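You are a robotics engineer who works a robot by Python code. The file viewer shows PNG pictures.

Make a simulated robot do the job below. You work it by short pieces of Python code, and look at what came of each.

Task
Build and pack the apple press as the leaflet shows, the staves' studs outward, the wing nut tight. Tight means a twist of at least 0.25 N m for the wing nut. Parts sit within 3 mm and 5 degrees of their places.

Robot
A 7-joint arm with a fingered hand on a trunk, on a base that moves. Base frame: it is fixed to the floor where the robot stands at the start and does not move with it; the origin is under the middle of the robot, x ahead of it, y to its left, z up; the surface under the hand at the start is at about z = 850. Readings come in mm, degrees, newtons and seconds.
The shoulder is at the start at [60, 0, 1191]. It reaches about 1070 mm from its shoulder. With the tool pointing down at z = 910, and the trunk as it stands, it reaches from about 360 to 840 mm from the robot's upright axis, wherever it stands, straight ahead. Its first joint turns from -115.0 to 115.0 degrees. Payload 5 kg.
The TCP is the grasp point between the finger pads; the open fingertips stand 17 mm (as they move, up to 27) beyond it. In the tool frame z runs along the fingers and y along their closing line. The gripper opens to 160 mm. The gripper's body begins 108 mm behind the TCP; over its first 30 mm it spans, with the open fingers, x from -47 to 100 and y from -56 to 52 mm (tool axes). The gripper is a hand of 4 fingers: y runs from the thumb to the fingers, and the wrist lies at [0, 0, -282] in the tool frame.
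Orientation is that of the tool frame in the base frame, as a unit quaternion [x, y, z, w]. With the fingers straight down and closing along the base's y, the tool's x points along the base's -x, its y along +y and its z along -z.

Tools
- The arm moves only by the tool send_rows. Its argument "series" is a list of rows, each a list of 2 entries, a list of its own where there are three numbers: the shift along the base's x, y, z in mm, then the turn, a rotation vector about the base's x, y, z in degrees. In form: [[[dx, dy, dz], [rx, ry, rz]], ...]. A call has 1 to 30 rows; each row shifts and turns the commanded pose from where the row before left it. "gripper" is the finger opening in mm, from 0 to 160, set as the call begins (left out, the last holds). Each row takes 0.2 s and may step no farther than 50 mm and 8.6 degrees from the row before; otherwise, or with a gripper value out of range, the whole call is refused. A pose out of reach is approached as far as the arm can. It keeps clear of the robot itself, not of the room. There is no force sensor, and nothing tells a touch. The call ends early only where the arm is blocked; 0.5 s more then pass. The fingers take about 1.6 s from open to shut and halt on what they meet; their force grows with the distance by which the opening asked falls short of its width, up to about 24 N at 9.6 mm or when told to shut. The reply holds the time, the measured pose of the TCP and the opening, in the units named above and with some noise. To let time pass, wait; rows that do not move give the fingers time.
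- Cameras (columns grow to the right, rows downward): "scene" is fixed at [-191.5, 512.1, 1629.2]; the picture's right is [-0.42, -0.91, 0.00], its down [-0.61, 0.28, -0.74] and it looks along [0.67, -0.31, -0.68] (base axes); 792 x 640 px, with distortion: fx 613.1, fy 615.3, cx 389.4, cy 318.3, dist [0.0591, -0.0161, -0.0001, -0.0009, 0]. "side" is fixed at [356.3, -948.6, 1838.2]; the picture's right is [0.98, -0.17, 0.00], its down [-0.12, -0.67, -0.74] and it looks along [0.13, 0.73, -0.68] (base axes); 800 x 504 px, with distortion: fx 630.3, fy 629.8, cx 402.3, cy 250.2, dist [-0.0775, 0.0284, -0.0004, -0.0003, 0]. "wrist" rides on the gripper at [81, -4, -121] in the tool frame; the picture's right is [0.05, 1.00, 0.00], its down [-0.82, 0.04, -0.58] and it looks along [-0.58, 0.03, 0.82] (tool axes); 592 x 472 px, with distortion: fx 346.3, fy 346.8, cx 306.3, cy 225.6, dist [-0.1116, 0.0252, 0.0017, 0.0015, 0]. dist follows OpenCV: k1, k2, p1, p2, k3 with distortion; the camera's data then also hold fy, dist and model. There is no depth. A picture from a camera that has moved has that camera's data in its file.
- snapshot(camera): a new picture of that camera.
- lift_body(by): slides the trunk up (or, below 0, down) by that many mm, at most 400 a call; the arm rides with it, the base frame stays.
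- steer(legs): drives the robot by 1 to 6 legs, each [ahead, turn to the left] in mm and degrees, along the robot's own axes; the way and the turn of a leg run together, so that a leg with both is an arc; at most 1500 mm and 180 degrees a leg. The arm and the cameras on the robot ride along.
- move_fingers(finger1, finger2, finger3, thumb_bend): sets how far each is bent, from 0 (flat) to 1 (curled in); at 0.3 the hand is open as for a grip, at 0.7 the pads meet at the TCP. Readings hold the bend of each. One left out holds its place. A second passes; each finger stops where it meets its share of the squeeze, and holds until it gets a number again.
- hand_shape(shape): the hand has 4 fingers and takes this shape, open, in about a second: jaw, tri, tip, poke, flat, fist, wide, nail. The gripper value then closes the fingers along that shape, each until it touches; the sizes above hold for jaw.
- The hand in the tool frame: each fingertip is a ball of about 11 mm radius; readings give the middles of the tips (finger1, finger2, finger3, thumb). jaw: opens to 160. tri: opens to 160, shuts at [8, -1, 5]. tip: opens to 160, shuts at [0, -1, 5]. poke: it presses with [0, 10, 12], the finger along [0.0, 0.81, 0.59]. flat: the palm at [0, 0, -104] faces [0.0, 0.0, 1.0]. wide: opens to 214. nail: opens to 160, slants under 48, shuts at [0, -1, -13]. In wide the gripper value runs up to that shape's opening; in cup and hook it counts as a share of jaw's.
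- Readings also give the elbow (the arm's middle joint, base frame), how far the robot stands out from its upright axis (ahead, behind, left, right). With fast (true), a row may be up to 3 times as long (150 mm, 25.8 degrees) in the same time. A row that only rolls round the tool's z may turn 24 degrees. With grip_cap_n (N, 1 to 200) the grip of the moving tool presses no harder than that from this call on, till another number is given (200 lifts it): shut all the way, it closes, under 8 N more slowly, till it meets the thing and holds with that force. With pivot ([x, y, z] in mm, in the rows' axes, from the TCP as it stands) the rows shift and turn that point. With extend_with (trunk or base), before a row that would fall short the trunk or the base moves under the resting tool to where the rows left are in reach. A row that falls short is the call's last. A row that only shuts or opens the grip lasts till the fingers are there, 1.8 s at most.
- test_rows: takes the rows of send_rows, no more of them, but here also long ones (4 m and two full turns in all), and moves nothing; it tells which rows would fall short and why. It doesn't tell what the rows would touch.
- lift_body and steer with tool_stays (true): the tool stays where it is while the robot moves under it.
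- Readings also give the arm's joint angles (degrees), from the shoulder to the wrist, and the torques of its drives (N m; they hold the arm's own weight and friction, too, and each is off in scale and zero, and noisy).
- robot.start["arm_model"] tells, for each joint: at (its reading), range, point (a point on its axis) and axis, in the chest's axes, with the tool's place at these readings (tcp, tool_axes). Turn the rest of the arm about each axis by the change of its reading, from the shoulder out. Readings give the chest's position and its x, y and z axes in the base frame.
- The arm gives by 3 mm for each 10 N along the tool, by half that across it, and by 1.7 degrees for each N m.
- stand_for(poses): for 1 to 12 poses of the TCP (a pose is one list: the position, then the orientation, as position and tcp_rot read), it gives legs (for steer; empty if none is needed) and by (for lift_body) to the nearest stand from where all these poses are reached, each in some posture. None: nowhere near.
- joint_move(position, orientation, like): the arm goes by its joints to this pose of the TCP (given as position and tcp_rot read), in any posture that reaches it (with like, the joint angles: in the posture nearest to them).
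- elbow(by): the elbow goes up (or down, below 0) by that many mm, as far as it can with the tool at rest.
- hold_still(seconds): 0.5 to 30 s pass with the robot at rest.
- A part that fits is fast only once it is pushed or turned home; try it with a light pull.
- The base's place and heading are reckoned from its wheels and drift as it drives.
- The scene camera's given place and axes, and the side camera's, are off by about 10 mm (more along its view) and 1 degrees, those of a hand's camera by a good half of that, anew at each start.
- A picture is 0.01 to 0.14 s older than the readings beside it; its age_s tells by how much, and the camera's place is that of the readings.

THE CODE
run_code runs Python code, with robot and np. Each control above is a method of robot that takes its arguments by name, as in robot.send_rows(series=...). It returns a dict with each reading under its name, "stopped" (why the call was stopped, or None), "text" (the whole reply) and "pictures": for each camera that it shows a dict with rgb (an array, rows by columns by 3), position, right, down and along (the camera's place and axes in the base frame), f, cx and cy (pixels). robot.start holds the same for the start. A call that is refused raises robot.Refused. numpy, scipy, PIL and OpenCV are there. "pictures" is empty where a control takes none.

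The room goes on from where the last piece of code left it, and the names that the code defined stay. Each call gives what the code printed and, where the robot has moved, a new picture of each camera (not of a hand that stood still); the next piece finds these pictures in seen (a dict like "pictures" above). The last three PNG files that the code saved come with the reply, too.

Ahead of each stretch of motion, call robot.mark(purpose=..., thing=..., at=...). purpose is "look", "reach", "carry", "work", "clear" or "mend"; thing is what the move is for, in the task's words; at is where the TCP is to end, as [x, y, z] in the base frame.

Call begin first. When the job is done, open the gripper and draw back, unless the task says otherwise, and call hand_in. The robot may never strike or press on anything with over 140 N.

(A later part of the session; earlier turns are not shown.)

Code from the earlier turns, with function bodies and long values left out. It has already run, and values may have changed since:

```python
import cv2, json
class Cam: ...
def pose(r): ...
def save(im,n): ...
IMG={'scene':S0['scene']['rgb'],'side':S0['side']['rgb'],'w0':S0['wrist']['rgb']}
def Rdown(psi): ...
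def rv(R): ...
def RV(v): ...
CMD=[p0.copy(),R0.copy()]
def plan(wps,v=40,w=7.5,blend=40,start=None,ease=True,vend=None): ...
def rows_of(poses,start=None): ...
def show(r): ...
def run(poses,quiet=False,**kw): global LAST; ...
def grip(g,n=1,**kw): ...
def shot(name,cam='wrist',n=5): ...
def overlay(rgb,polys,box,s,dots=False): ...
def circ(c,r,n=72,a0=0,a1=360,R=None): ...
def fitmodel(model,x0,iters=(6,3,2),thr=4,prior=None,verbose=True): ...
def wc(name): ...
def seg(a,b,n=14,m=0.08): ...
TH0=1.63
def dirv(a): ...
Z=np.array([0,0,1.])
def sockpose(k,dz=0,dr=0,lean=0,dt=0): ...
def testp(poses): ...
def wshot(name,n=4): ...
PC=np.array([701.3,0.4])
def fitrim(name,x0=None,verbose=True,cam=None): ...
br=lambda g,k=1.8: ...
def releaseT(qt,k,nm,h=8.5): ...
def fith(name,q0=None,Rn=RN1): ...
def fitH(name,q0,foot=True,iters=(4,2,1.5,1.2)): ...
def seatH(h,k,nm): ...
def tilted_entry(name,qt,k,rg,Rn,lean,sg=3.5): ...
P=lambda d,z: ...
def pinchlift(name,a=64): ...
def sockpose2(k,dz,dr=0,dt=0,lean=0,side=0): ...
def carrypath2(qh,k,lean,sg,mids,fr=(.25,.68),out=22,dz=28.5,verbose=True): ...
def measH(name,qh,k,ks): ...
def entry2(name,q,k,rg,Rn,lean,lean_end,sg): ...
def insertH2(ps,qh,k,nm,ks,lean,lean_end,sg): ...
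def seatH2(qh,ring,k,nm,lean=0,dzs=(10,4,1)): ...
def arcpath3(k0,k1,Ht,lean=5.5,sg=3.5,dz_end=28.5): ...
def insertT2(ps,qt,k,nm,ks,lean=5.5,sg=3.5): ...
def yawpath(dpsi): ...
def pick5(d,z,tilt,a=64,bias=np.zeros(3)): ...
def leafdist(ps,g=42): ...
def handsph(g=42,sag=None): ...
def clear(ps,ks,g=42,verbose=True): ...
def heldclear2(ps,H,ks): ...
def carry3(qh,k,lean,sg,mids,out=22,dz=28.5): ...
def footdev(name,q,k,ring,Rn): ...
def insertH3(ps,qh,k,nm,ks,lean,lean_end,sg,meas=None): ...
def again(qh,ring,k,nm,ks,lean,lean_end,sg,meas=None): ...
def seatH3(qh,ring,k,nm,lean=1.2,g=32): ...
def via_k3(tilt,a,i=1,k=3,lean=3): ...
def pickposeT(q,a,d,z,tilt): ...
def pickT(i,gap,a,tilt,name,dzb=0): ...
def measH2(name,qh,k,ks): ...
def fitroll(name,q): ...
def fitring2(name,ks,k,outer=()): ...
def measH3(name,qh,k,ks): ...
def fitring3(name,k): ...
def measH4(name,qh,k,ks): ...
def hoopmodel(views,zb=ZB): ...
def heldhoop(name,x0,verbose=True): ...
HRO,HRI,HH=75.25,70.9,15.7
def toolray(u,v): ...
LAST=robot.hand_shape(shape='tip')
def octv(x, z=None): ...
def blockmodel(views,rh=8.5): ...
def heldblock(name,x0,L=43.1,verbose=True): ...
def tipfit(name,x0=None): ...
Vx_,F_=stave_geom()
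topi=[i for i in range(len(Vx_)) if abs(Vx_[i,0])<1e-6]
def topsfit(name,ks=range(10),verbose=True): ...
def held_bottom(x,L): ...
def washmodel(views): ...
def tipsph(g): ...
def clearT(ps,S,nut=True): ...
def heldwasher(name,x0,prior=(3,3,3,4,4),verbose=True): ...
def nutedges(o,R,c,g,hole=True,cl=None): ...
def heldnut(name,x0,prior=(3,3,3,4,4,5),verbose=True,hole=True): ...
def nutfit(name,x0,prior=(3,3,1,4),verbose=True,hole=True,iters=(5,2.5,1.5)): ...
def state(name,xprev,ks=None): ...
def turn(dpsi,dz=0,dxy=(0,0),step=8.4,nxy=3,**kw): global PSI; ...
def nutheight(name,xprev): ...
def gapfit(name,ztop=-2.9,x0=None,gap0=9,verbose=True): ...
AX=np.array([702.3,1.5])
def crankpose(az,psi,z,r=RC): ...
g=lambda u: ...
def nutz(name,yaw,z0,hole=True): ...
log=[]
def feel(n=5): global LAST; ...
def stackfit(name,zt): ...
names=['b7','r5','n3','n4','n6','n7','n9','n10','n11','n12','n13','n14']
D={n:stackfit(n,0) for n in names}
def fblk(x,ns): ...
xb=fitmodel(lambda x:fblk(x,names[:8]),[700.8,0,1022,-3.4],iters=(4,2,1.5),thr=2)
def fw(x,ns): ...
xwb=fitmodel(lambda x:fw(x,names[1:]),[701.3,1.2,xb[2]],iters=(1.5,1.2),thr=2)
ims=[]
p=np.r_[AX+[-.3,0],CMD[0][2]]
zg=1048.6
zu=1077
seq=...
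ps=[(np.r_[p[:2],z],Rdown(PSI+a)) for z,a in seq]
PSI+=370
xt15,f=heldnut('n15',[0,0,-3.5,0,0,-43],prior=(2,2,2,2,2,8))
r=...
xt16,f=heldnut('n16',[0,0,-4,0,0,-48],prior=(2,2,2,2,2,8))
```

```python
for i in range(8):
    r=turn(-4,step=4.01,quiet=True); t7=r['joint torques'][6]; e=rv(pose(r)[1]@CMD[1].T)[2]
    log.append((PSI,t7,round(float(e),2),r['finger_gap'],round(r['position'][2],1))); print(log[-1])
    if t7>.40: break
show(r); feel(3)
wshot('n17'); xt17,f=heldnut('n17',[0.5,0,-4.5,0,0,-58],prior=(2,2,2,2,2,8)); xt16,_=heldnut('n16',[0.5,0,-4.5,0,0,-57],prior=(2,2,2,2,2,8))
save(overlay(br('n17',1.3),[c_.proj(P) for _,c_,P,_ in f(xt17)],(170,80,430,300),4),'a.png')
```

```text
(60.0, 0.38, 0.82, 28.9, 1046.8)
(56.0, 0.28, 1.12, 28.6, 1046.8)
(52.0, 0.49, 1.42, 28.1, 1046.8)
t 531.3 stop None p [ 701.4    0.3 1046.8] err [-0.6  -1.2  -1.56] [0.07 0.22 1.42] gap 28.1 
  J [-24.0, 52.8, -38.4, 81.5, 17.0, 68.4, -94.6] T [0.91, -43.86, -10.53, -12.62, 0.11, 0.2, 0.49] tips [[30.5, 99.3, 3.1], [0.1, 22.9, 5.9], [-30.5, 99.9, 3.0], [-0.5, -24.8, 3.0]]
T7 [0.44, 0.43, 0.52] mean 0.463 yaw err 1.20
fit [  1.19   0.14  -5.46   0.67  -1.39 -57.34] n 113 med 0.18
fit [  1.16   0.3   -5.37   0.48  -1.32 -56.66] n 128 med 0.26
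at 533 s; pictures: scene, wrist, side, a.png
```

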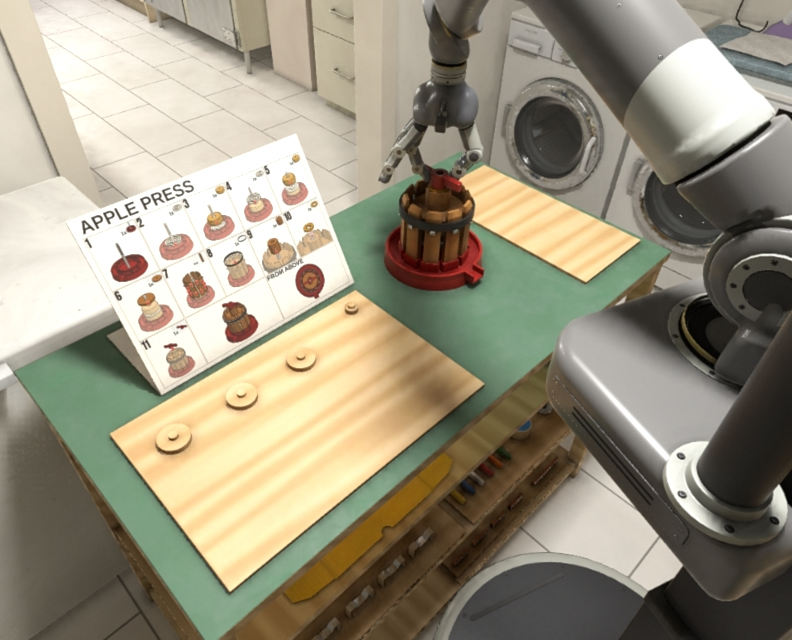

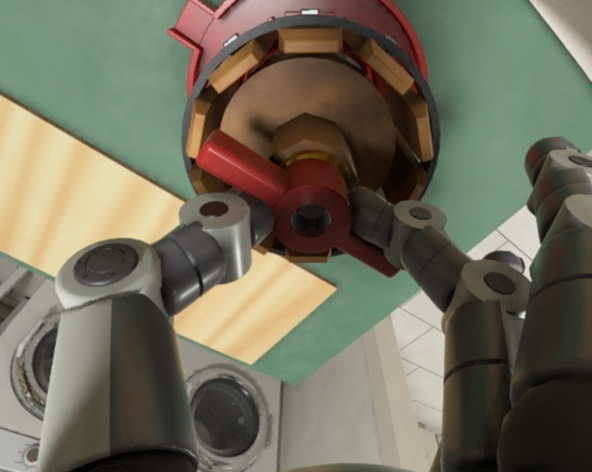

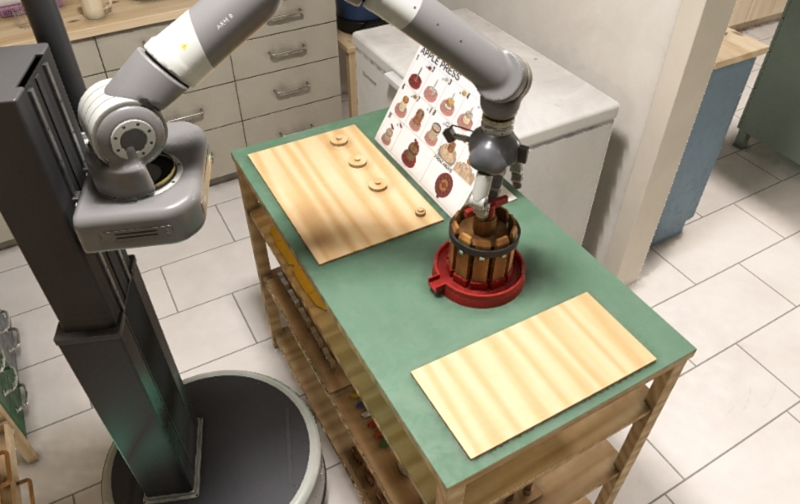

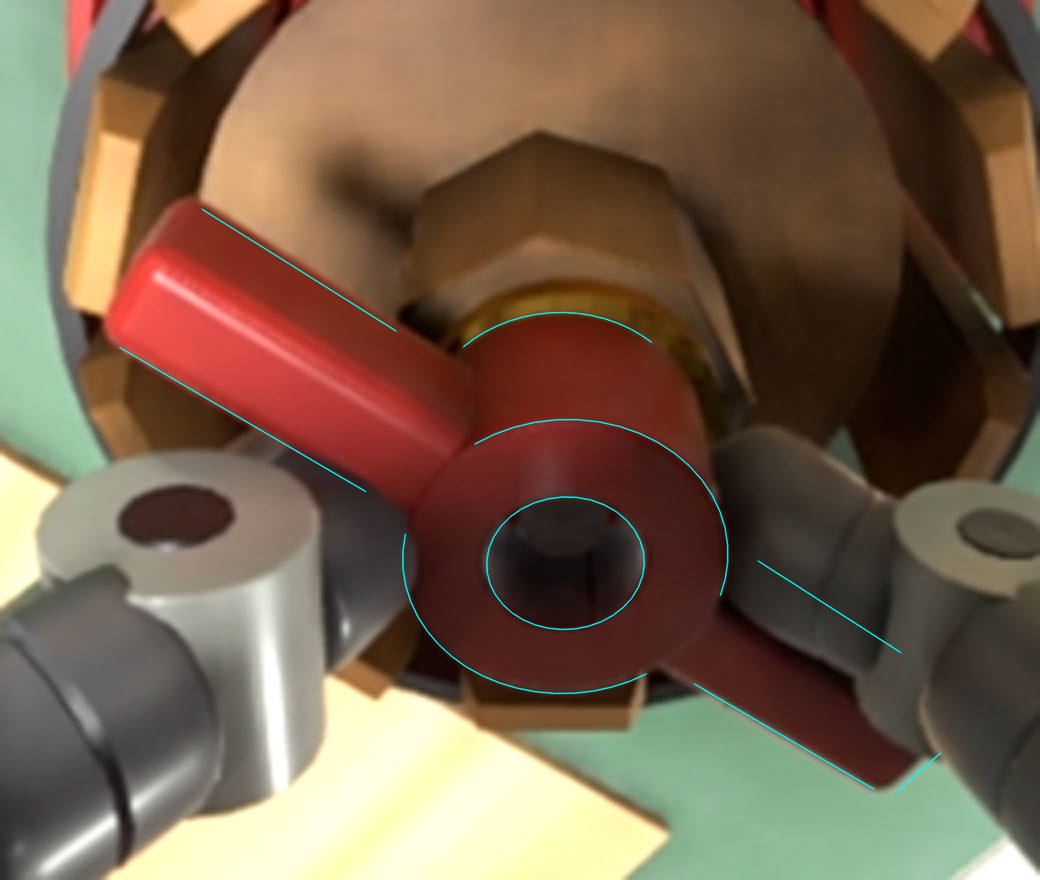

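```python
p=CMD[0].copy(); end=np.array([585,-60,1150.])
robot.mark(purpose='clear',thing='wing nut',at=end.tolist())
run([(p-Z*.8,Rdown(PSI+1.5)),(p-Z*.8,Rdown(PSI+2))],gripper=60); PSI+=2
wshot('n18'); zt,x=nutz('n18',PSI+180-35,1052.2)
ps=plan([(np.r_[p[:2],1105],CMD[1]),(end,CMD[1])],v=36,blend=25); print(leafdist(ps,100)); testp(ps)
run(ps,gripper=100)
```

```text
t 534.3 stop None p [ 699.9    0.8 1045.2] err [-2.1  -0.7  -2.36] [ 0.07 -0.14 -0.25] gap 62.4 
  J [-24.1, 52.7, -38.2, 82.0, 17.2, 67.6, -94.7] T [-0.32, -39.55, -7.45, -10.23, 0.05, -0.04, -0.04] tips [[29.9, 120.6, -10.9], [-0.3, 41.1, 5.9], [-30.3, 123.1, -13.0], [0.2, -43.9, 4.8]]
n18 cam az 149 ring [ 0.59  0.31 -1.39] free fit [ 699.6     1.05 1054.7 ] yaw 201.0 top z on axis 1052.40
[98, 106, 124, 151, 180, 209, 229, 239]
every row is in reach
t 537.1 stop None p [ 584.6  -60.8 1150. ] err [-0.4 -0.8  0. ] [-0.14 -0.07 -0.11] gap 97.5 
  J [-28.7, 30.6, -45.2, 103.7, 7.4, 66.3, -99.0] T [-0.3, -27.58, -6.12, -11.49, 0.1, 0.15, -0.07] tips [[30.3, 124.6, -15.1], [0.3, 60.1, 5.8], [-29.9, 125.2, -15.6], [0.2, -62.0, 3.7]]
at 537 s; pictures: scene, wrist, side
```

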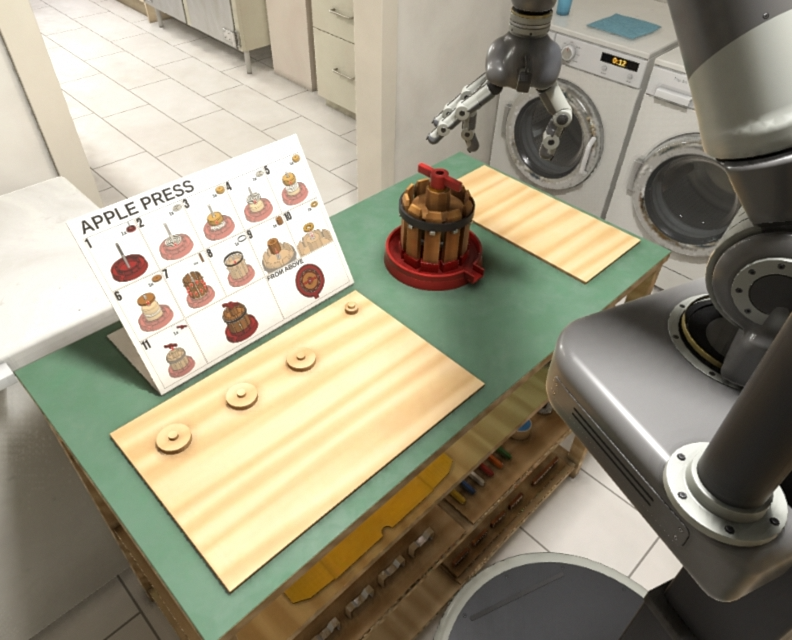

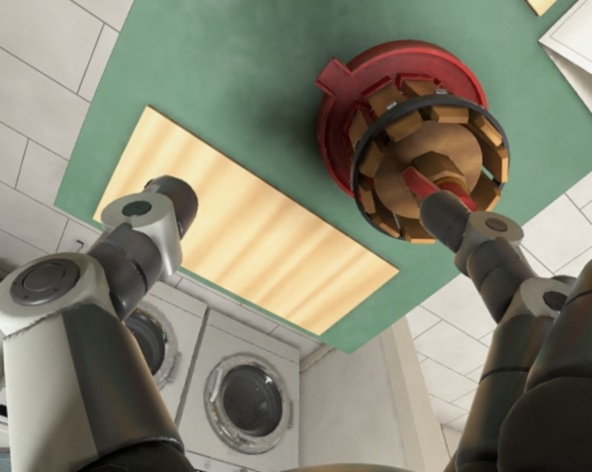

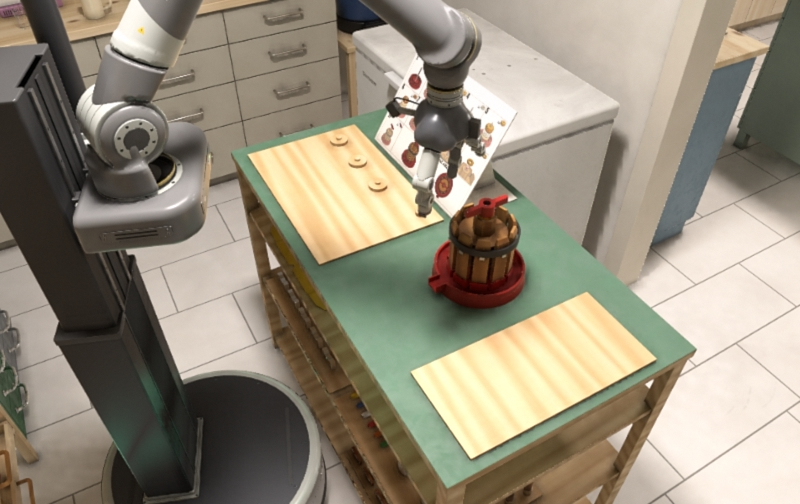

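```python
wshot('fin'); shot('sc50','scene'); shot('sd50','side')
names=['n9','n10','n11','n13','n14','n15','n16','n17','n18']
D={n:stackfit(n,0) for n in names}
def fh(x):
    out=[]; R=RV([x[3],x[4],0])
    for n in names:
        c,rgb,az,xr=D[n]; o=np.array(x[:3])+xr
        out+=[(rgb,c,circ(o,HRI,30,az-35,az+35,R),'edge'),(rgb,c,circ(o,HRO,14,az+50,az+80,R),'edge'),(rgb,c,circ(o,HRO,14,az-80,az-50,R),'edge')]
    return out
xh=fitmodel(fh,[702,0,984,0,0],iters=(3,2,1.5),thr=3); print('hoop top centre - PC',xh[:2]-PC,'bottom z',xh[2]-HH,'tilt',xh[3:])
for k in range(10):
    o,R=sockpose(k); W=o+Vx_[topi]@R.T; m=W.mean(0); W=W[np.argsort(np.arctan2(W[:,1]-m[1],W[:,0]-m[0]))]
    T=[seg(W[i],W[(i+1)%4],6 if np.linalg.norm(W[i]-W[(i+1)%4])>10 else 3,.2) for i in range(4)]
    ns=[n for n in names if abs((TH0+36*k-D[n][2]+180)%360-180)<85]
    if not ns: print(k,'not seen'); continue
    x=fitmodel(lambda x:[(D[n][1],D[n][0],P+x+D[n][3],'edge') for n in ns for P in T],[0,0,0],iters=(3,2,1.5),thr=2,prior=[2,2,1],verbose=False)
    nn=dirv(TH0+36*k); print(k,len(ns),'top off: radial %.1f tangent %.1f z %.1f'%(x@nn,x@np.cross(Z,nn),x[2]))
print(fitrim('fin'))
save(np.hstack([cv2.resize(IMG['sc50'][150:300,375:500],None,fx=6,fy=6,interpolation=cv2.INTER_CUBIC),cv2.resize(IMG['sd50'][175:325,420:545],None,fx=6,fy=6,interpolation=cv2.INTER_CUBIC)]),'a.png')
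save(np.hstack([IMG['scene'],IMG['sc50']]),'b.png')
```

```text
fit [703.58   0.37 982.63  -1.18   1.75] n 366 med 0.34
hoop top centre - PC [ 2.28 -0.03] bottom z 966.9280900415624 tilt [-1.18  1.75]
0 1 top off: radial -0.0 tangent -0.1 z -0.8
1 1 top off: radial 0.1 tangent -0.4 z 0.8
2 3 top off: radial -0.3 tangent 0.2 z 1.2
3 4 top off: radial 0.0 tangent 0.7 z 0.3
4 7 top off: radial 0.1 tangent 0.8 z 0.2
5 8 top off: radial -0.1 tangent -0.1 z -0.0
6 8 top off: radial 0.0 tangent -0.2 z 0.1
7 5 top off: radial 0.0 tangent -1.0 z 0.5
8 4 top off: radial -0.1 tangent -0.4 z 0.6
9 2 top off: radial 0.1 tangent -0.0 z -0.0
rim [700.74  -0.45 893.78] n 60 med 0.1
[700.74  -0.45 893.78]
at 537 s; pictures: a.png, b.png
```

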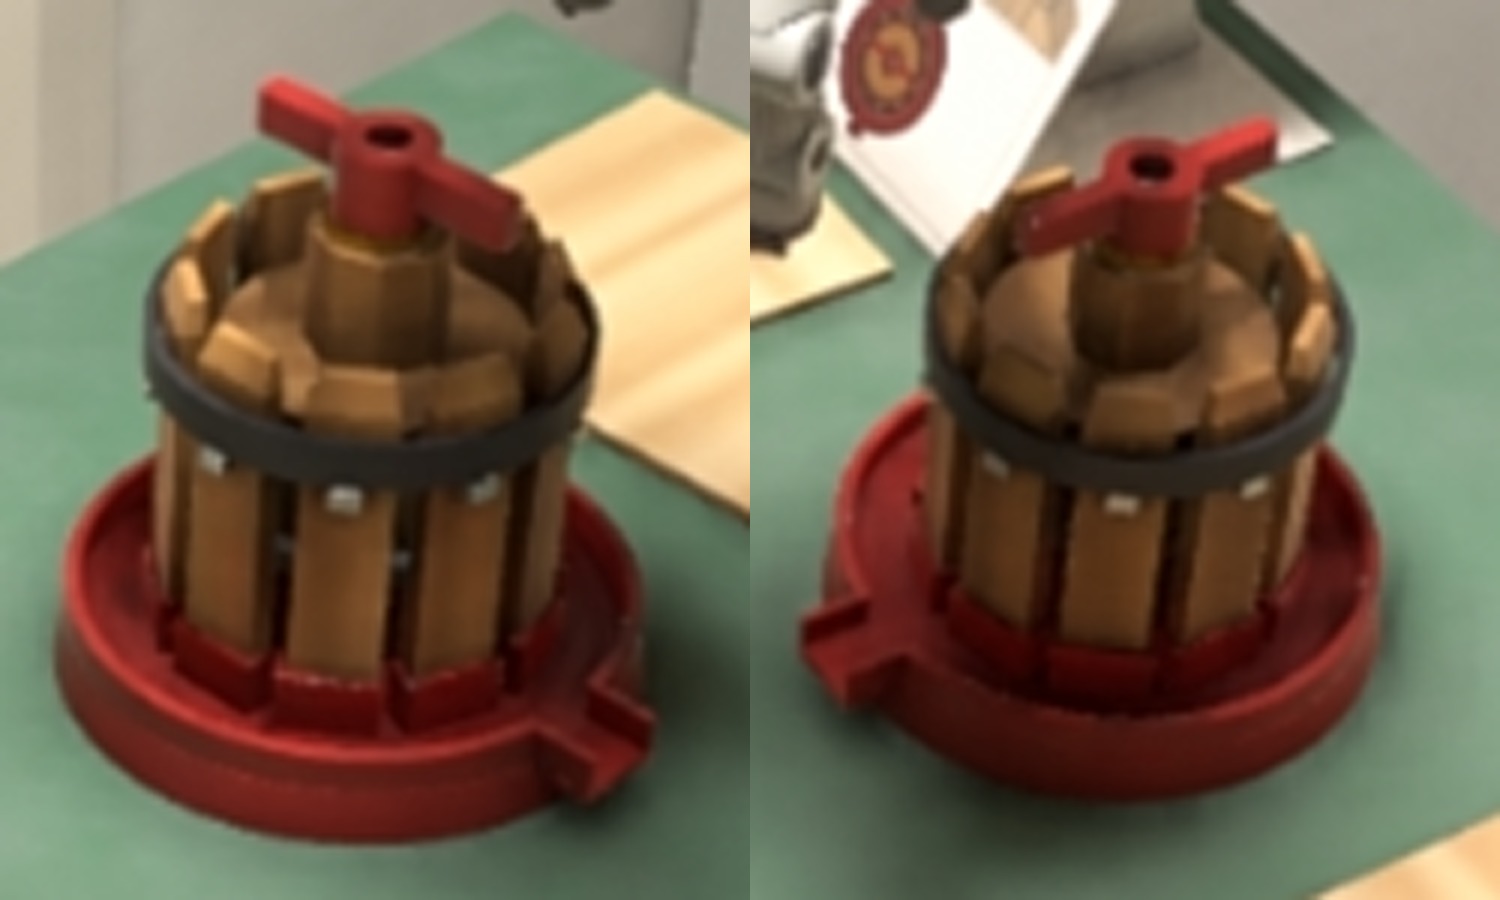

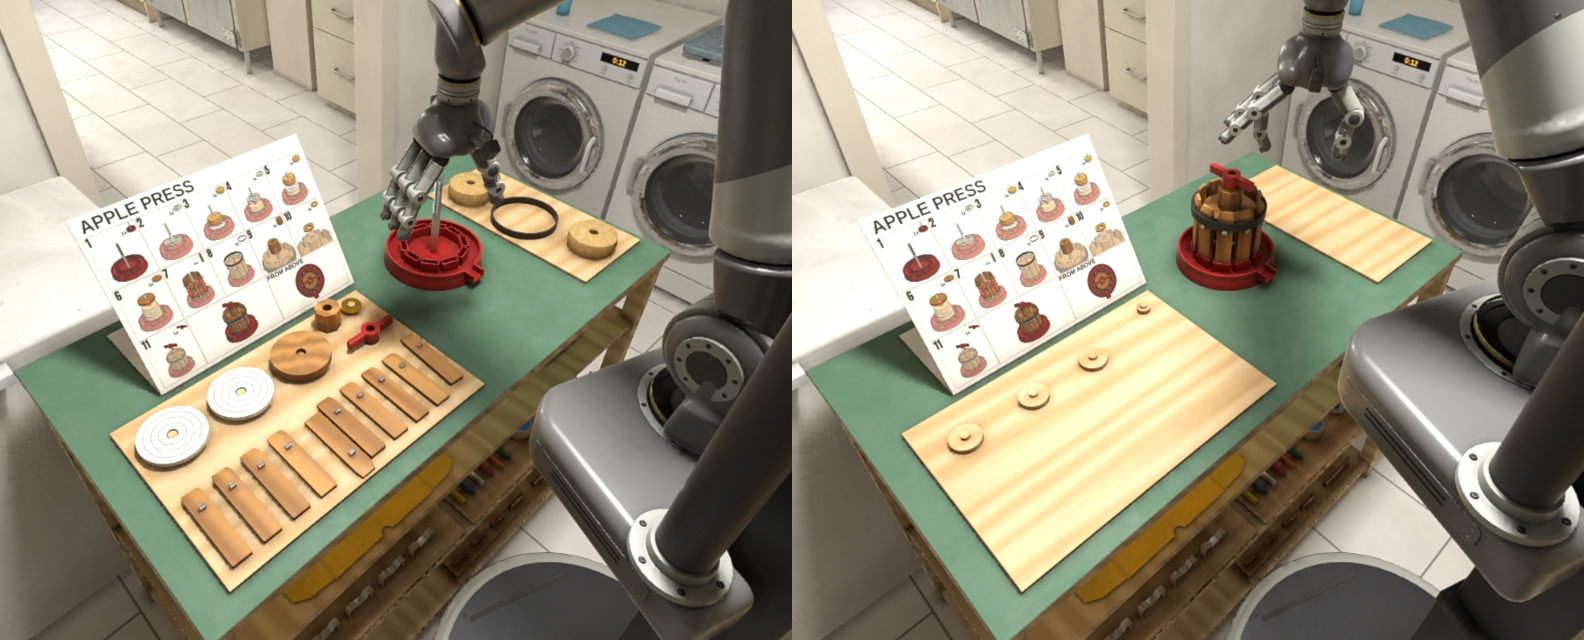

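```python
names=['b4','b6','r3','r5','n3','n6','n7','n10','n13','n15','n16','n18']
D={n:stackfit(n,0) for n in names}
def fh(x,ns=None):
    out=[]; R=RV([x[3],x[4],0])
    for n in ns or names:
        c,rgb,az,xr=D[n]; o=np.array(x[:3])+xr
        out+=[(rgb,c,circ(o,x[5],26,az-50,az+50,R),'down'),(rgb,c,circ(o,x[5],14,az+65,az+110,R),'down'),(rgb,c,circ(o,x[5],14,az-110,az-65,R),'down')]
    return out
for x0 in ([701.3,.4,984,0,0,75.25],[703,0,983,0,0,75.25]):
    xh=fitmodel(fh,x0,iters=(3,2,1.5),thr=4,prior=[3,3,3,3,3,.3]); print('centre - PC',xh[:2]-PC,'bottom z %.1f'%(xh[2]-HH),'tilt',xh[3:5])
ims=[overlay(br(n,1.4),[c.proj(P) for _,c,P,_ in fh(xh,[n])],(165,0,455,215),3) for n in ['b6','n6','n7','n15']]
save(np.vstack([np.hstack(ims[:2]),np.hstack(ims[2:])]),'a.png')
```

```text
fit [702.53   0.26 985.08  -0.2   -0.67  74.67] n 470 med 0.28
centre - PC [ 1.23 -0.14] bottom z 969.4 tilt [-0.2  -0.67]
fit [702.83   0.04 985.85   0.27  -0.01  74.38] n 537 med 0.29
centre - PC [ 1.53 -0.36] bottom z 970.2 tilt [ 0.27 -0.01]
at 537 s; pictures: a.png
```

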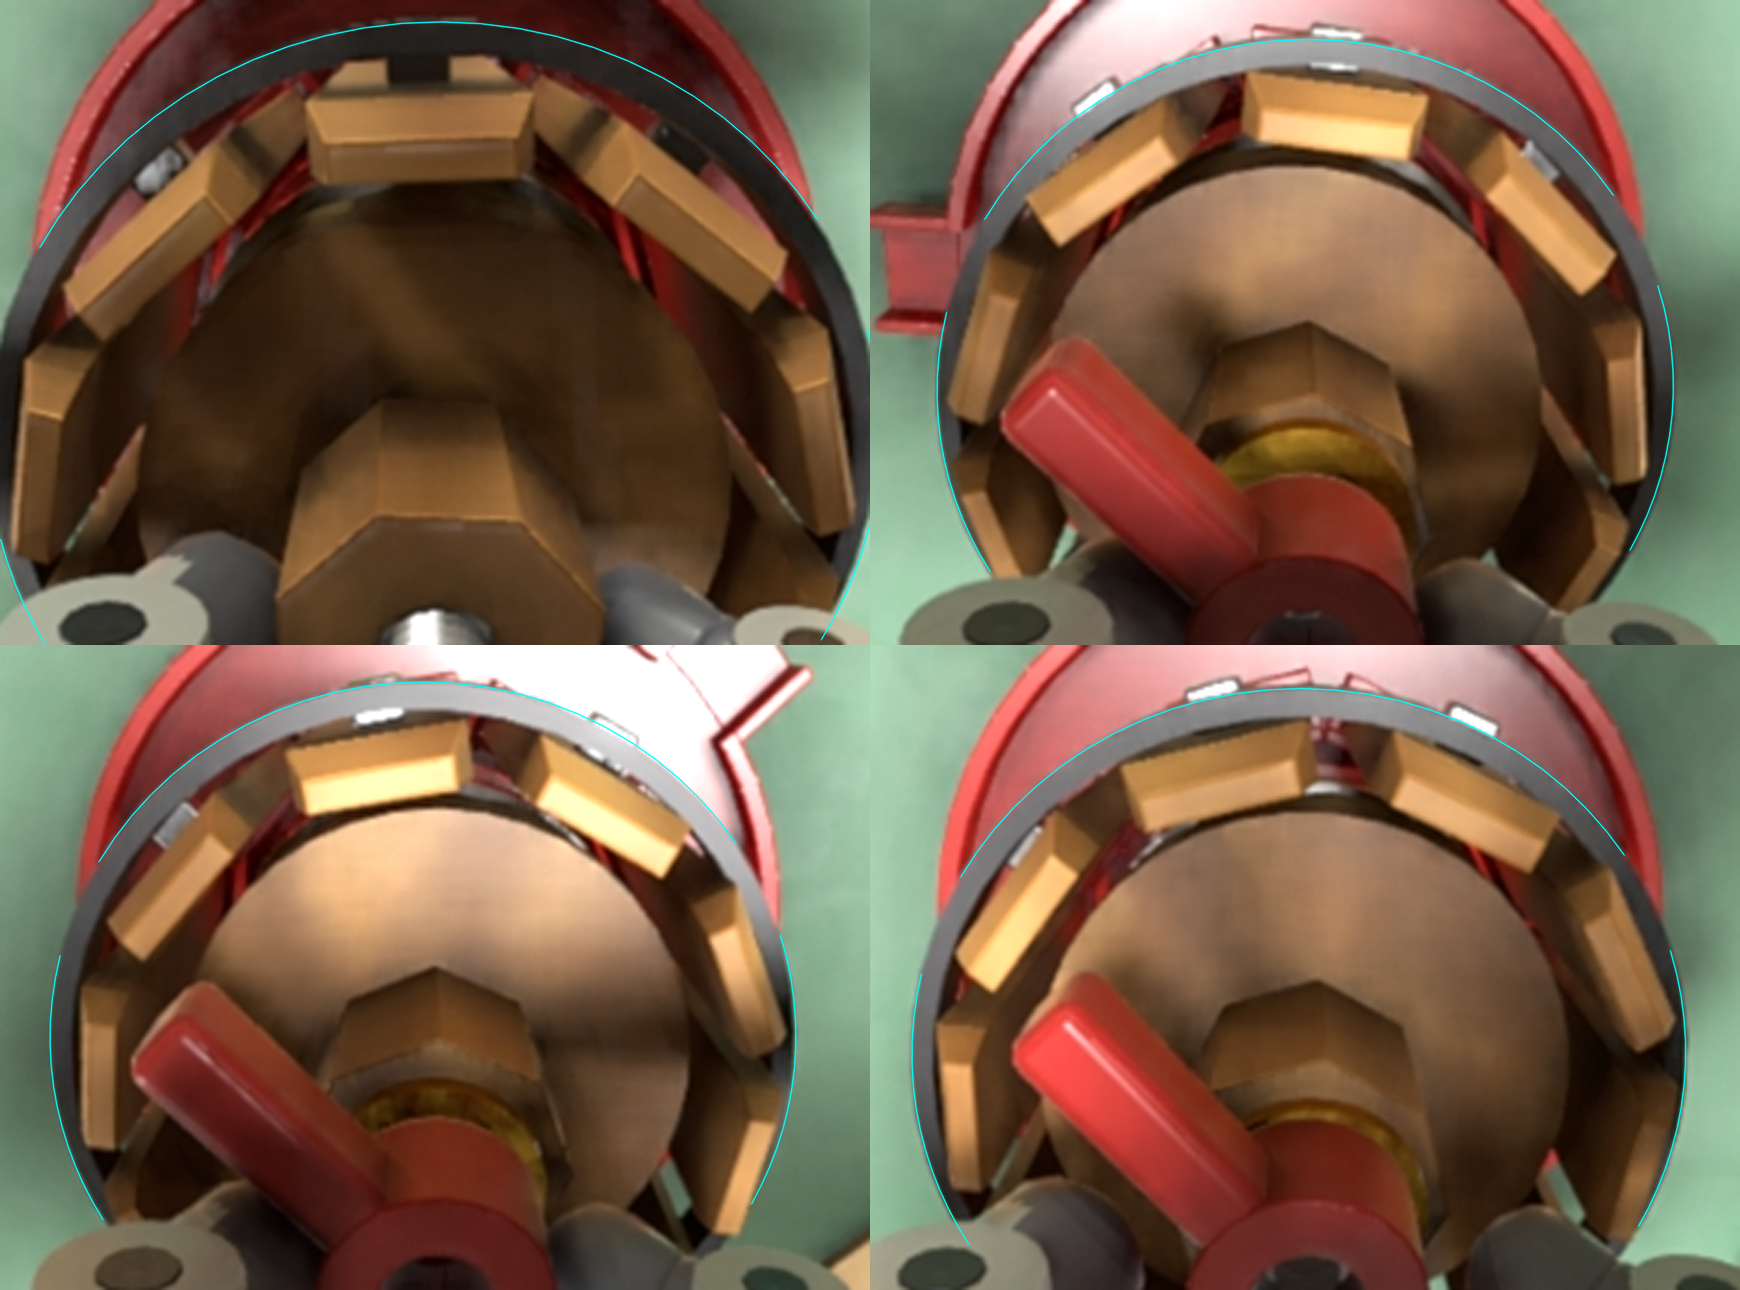

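Request:
hand_in()

```text
Handed in.
```

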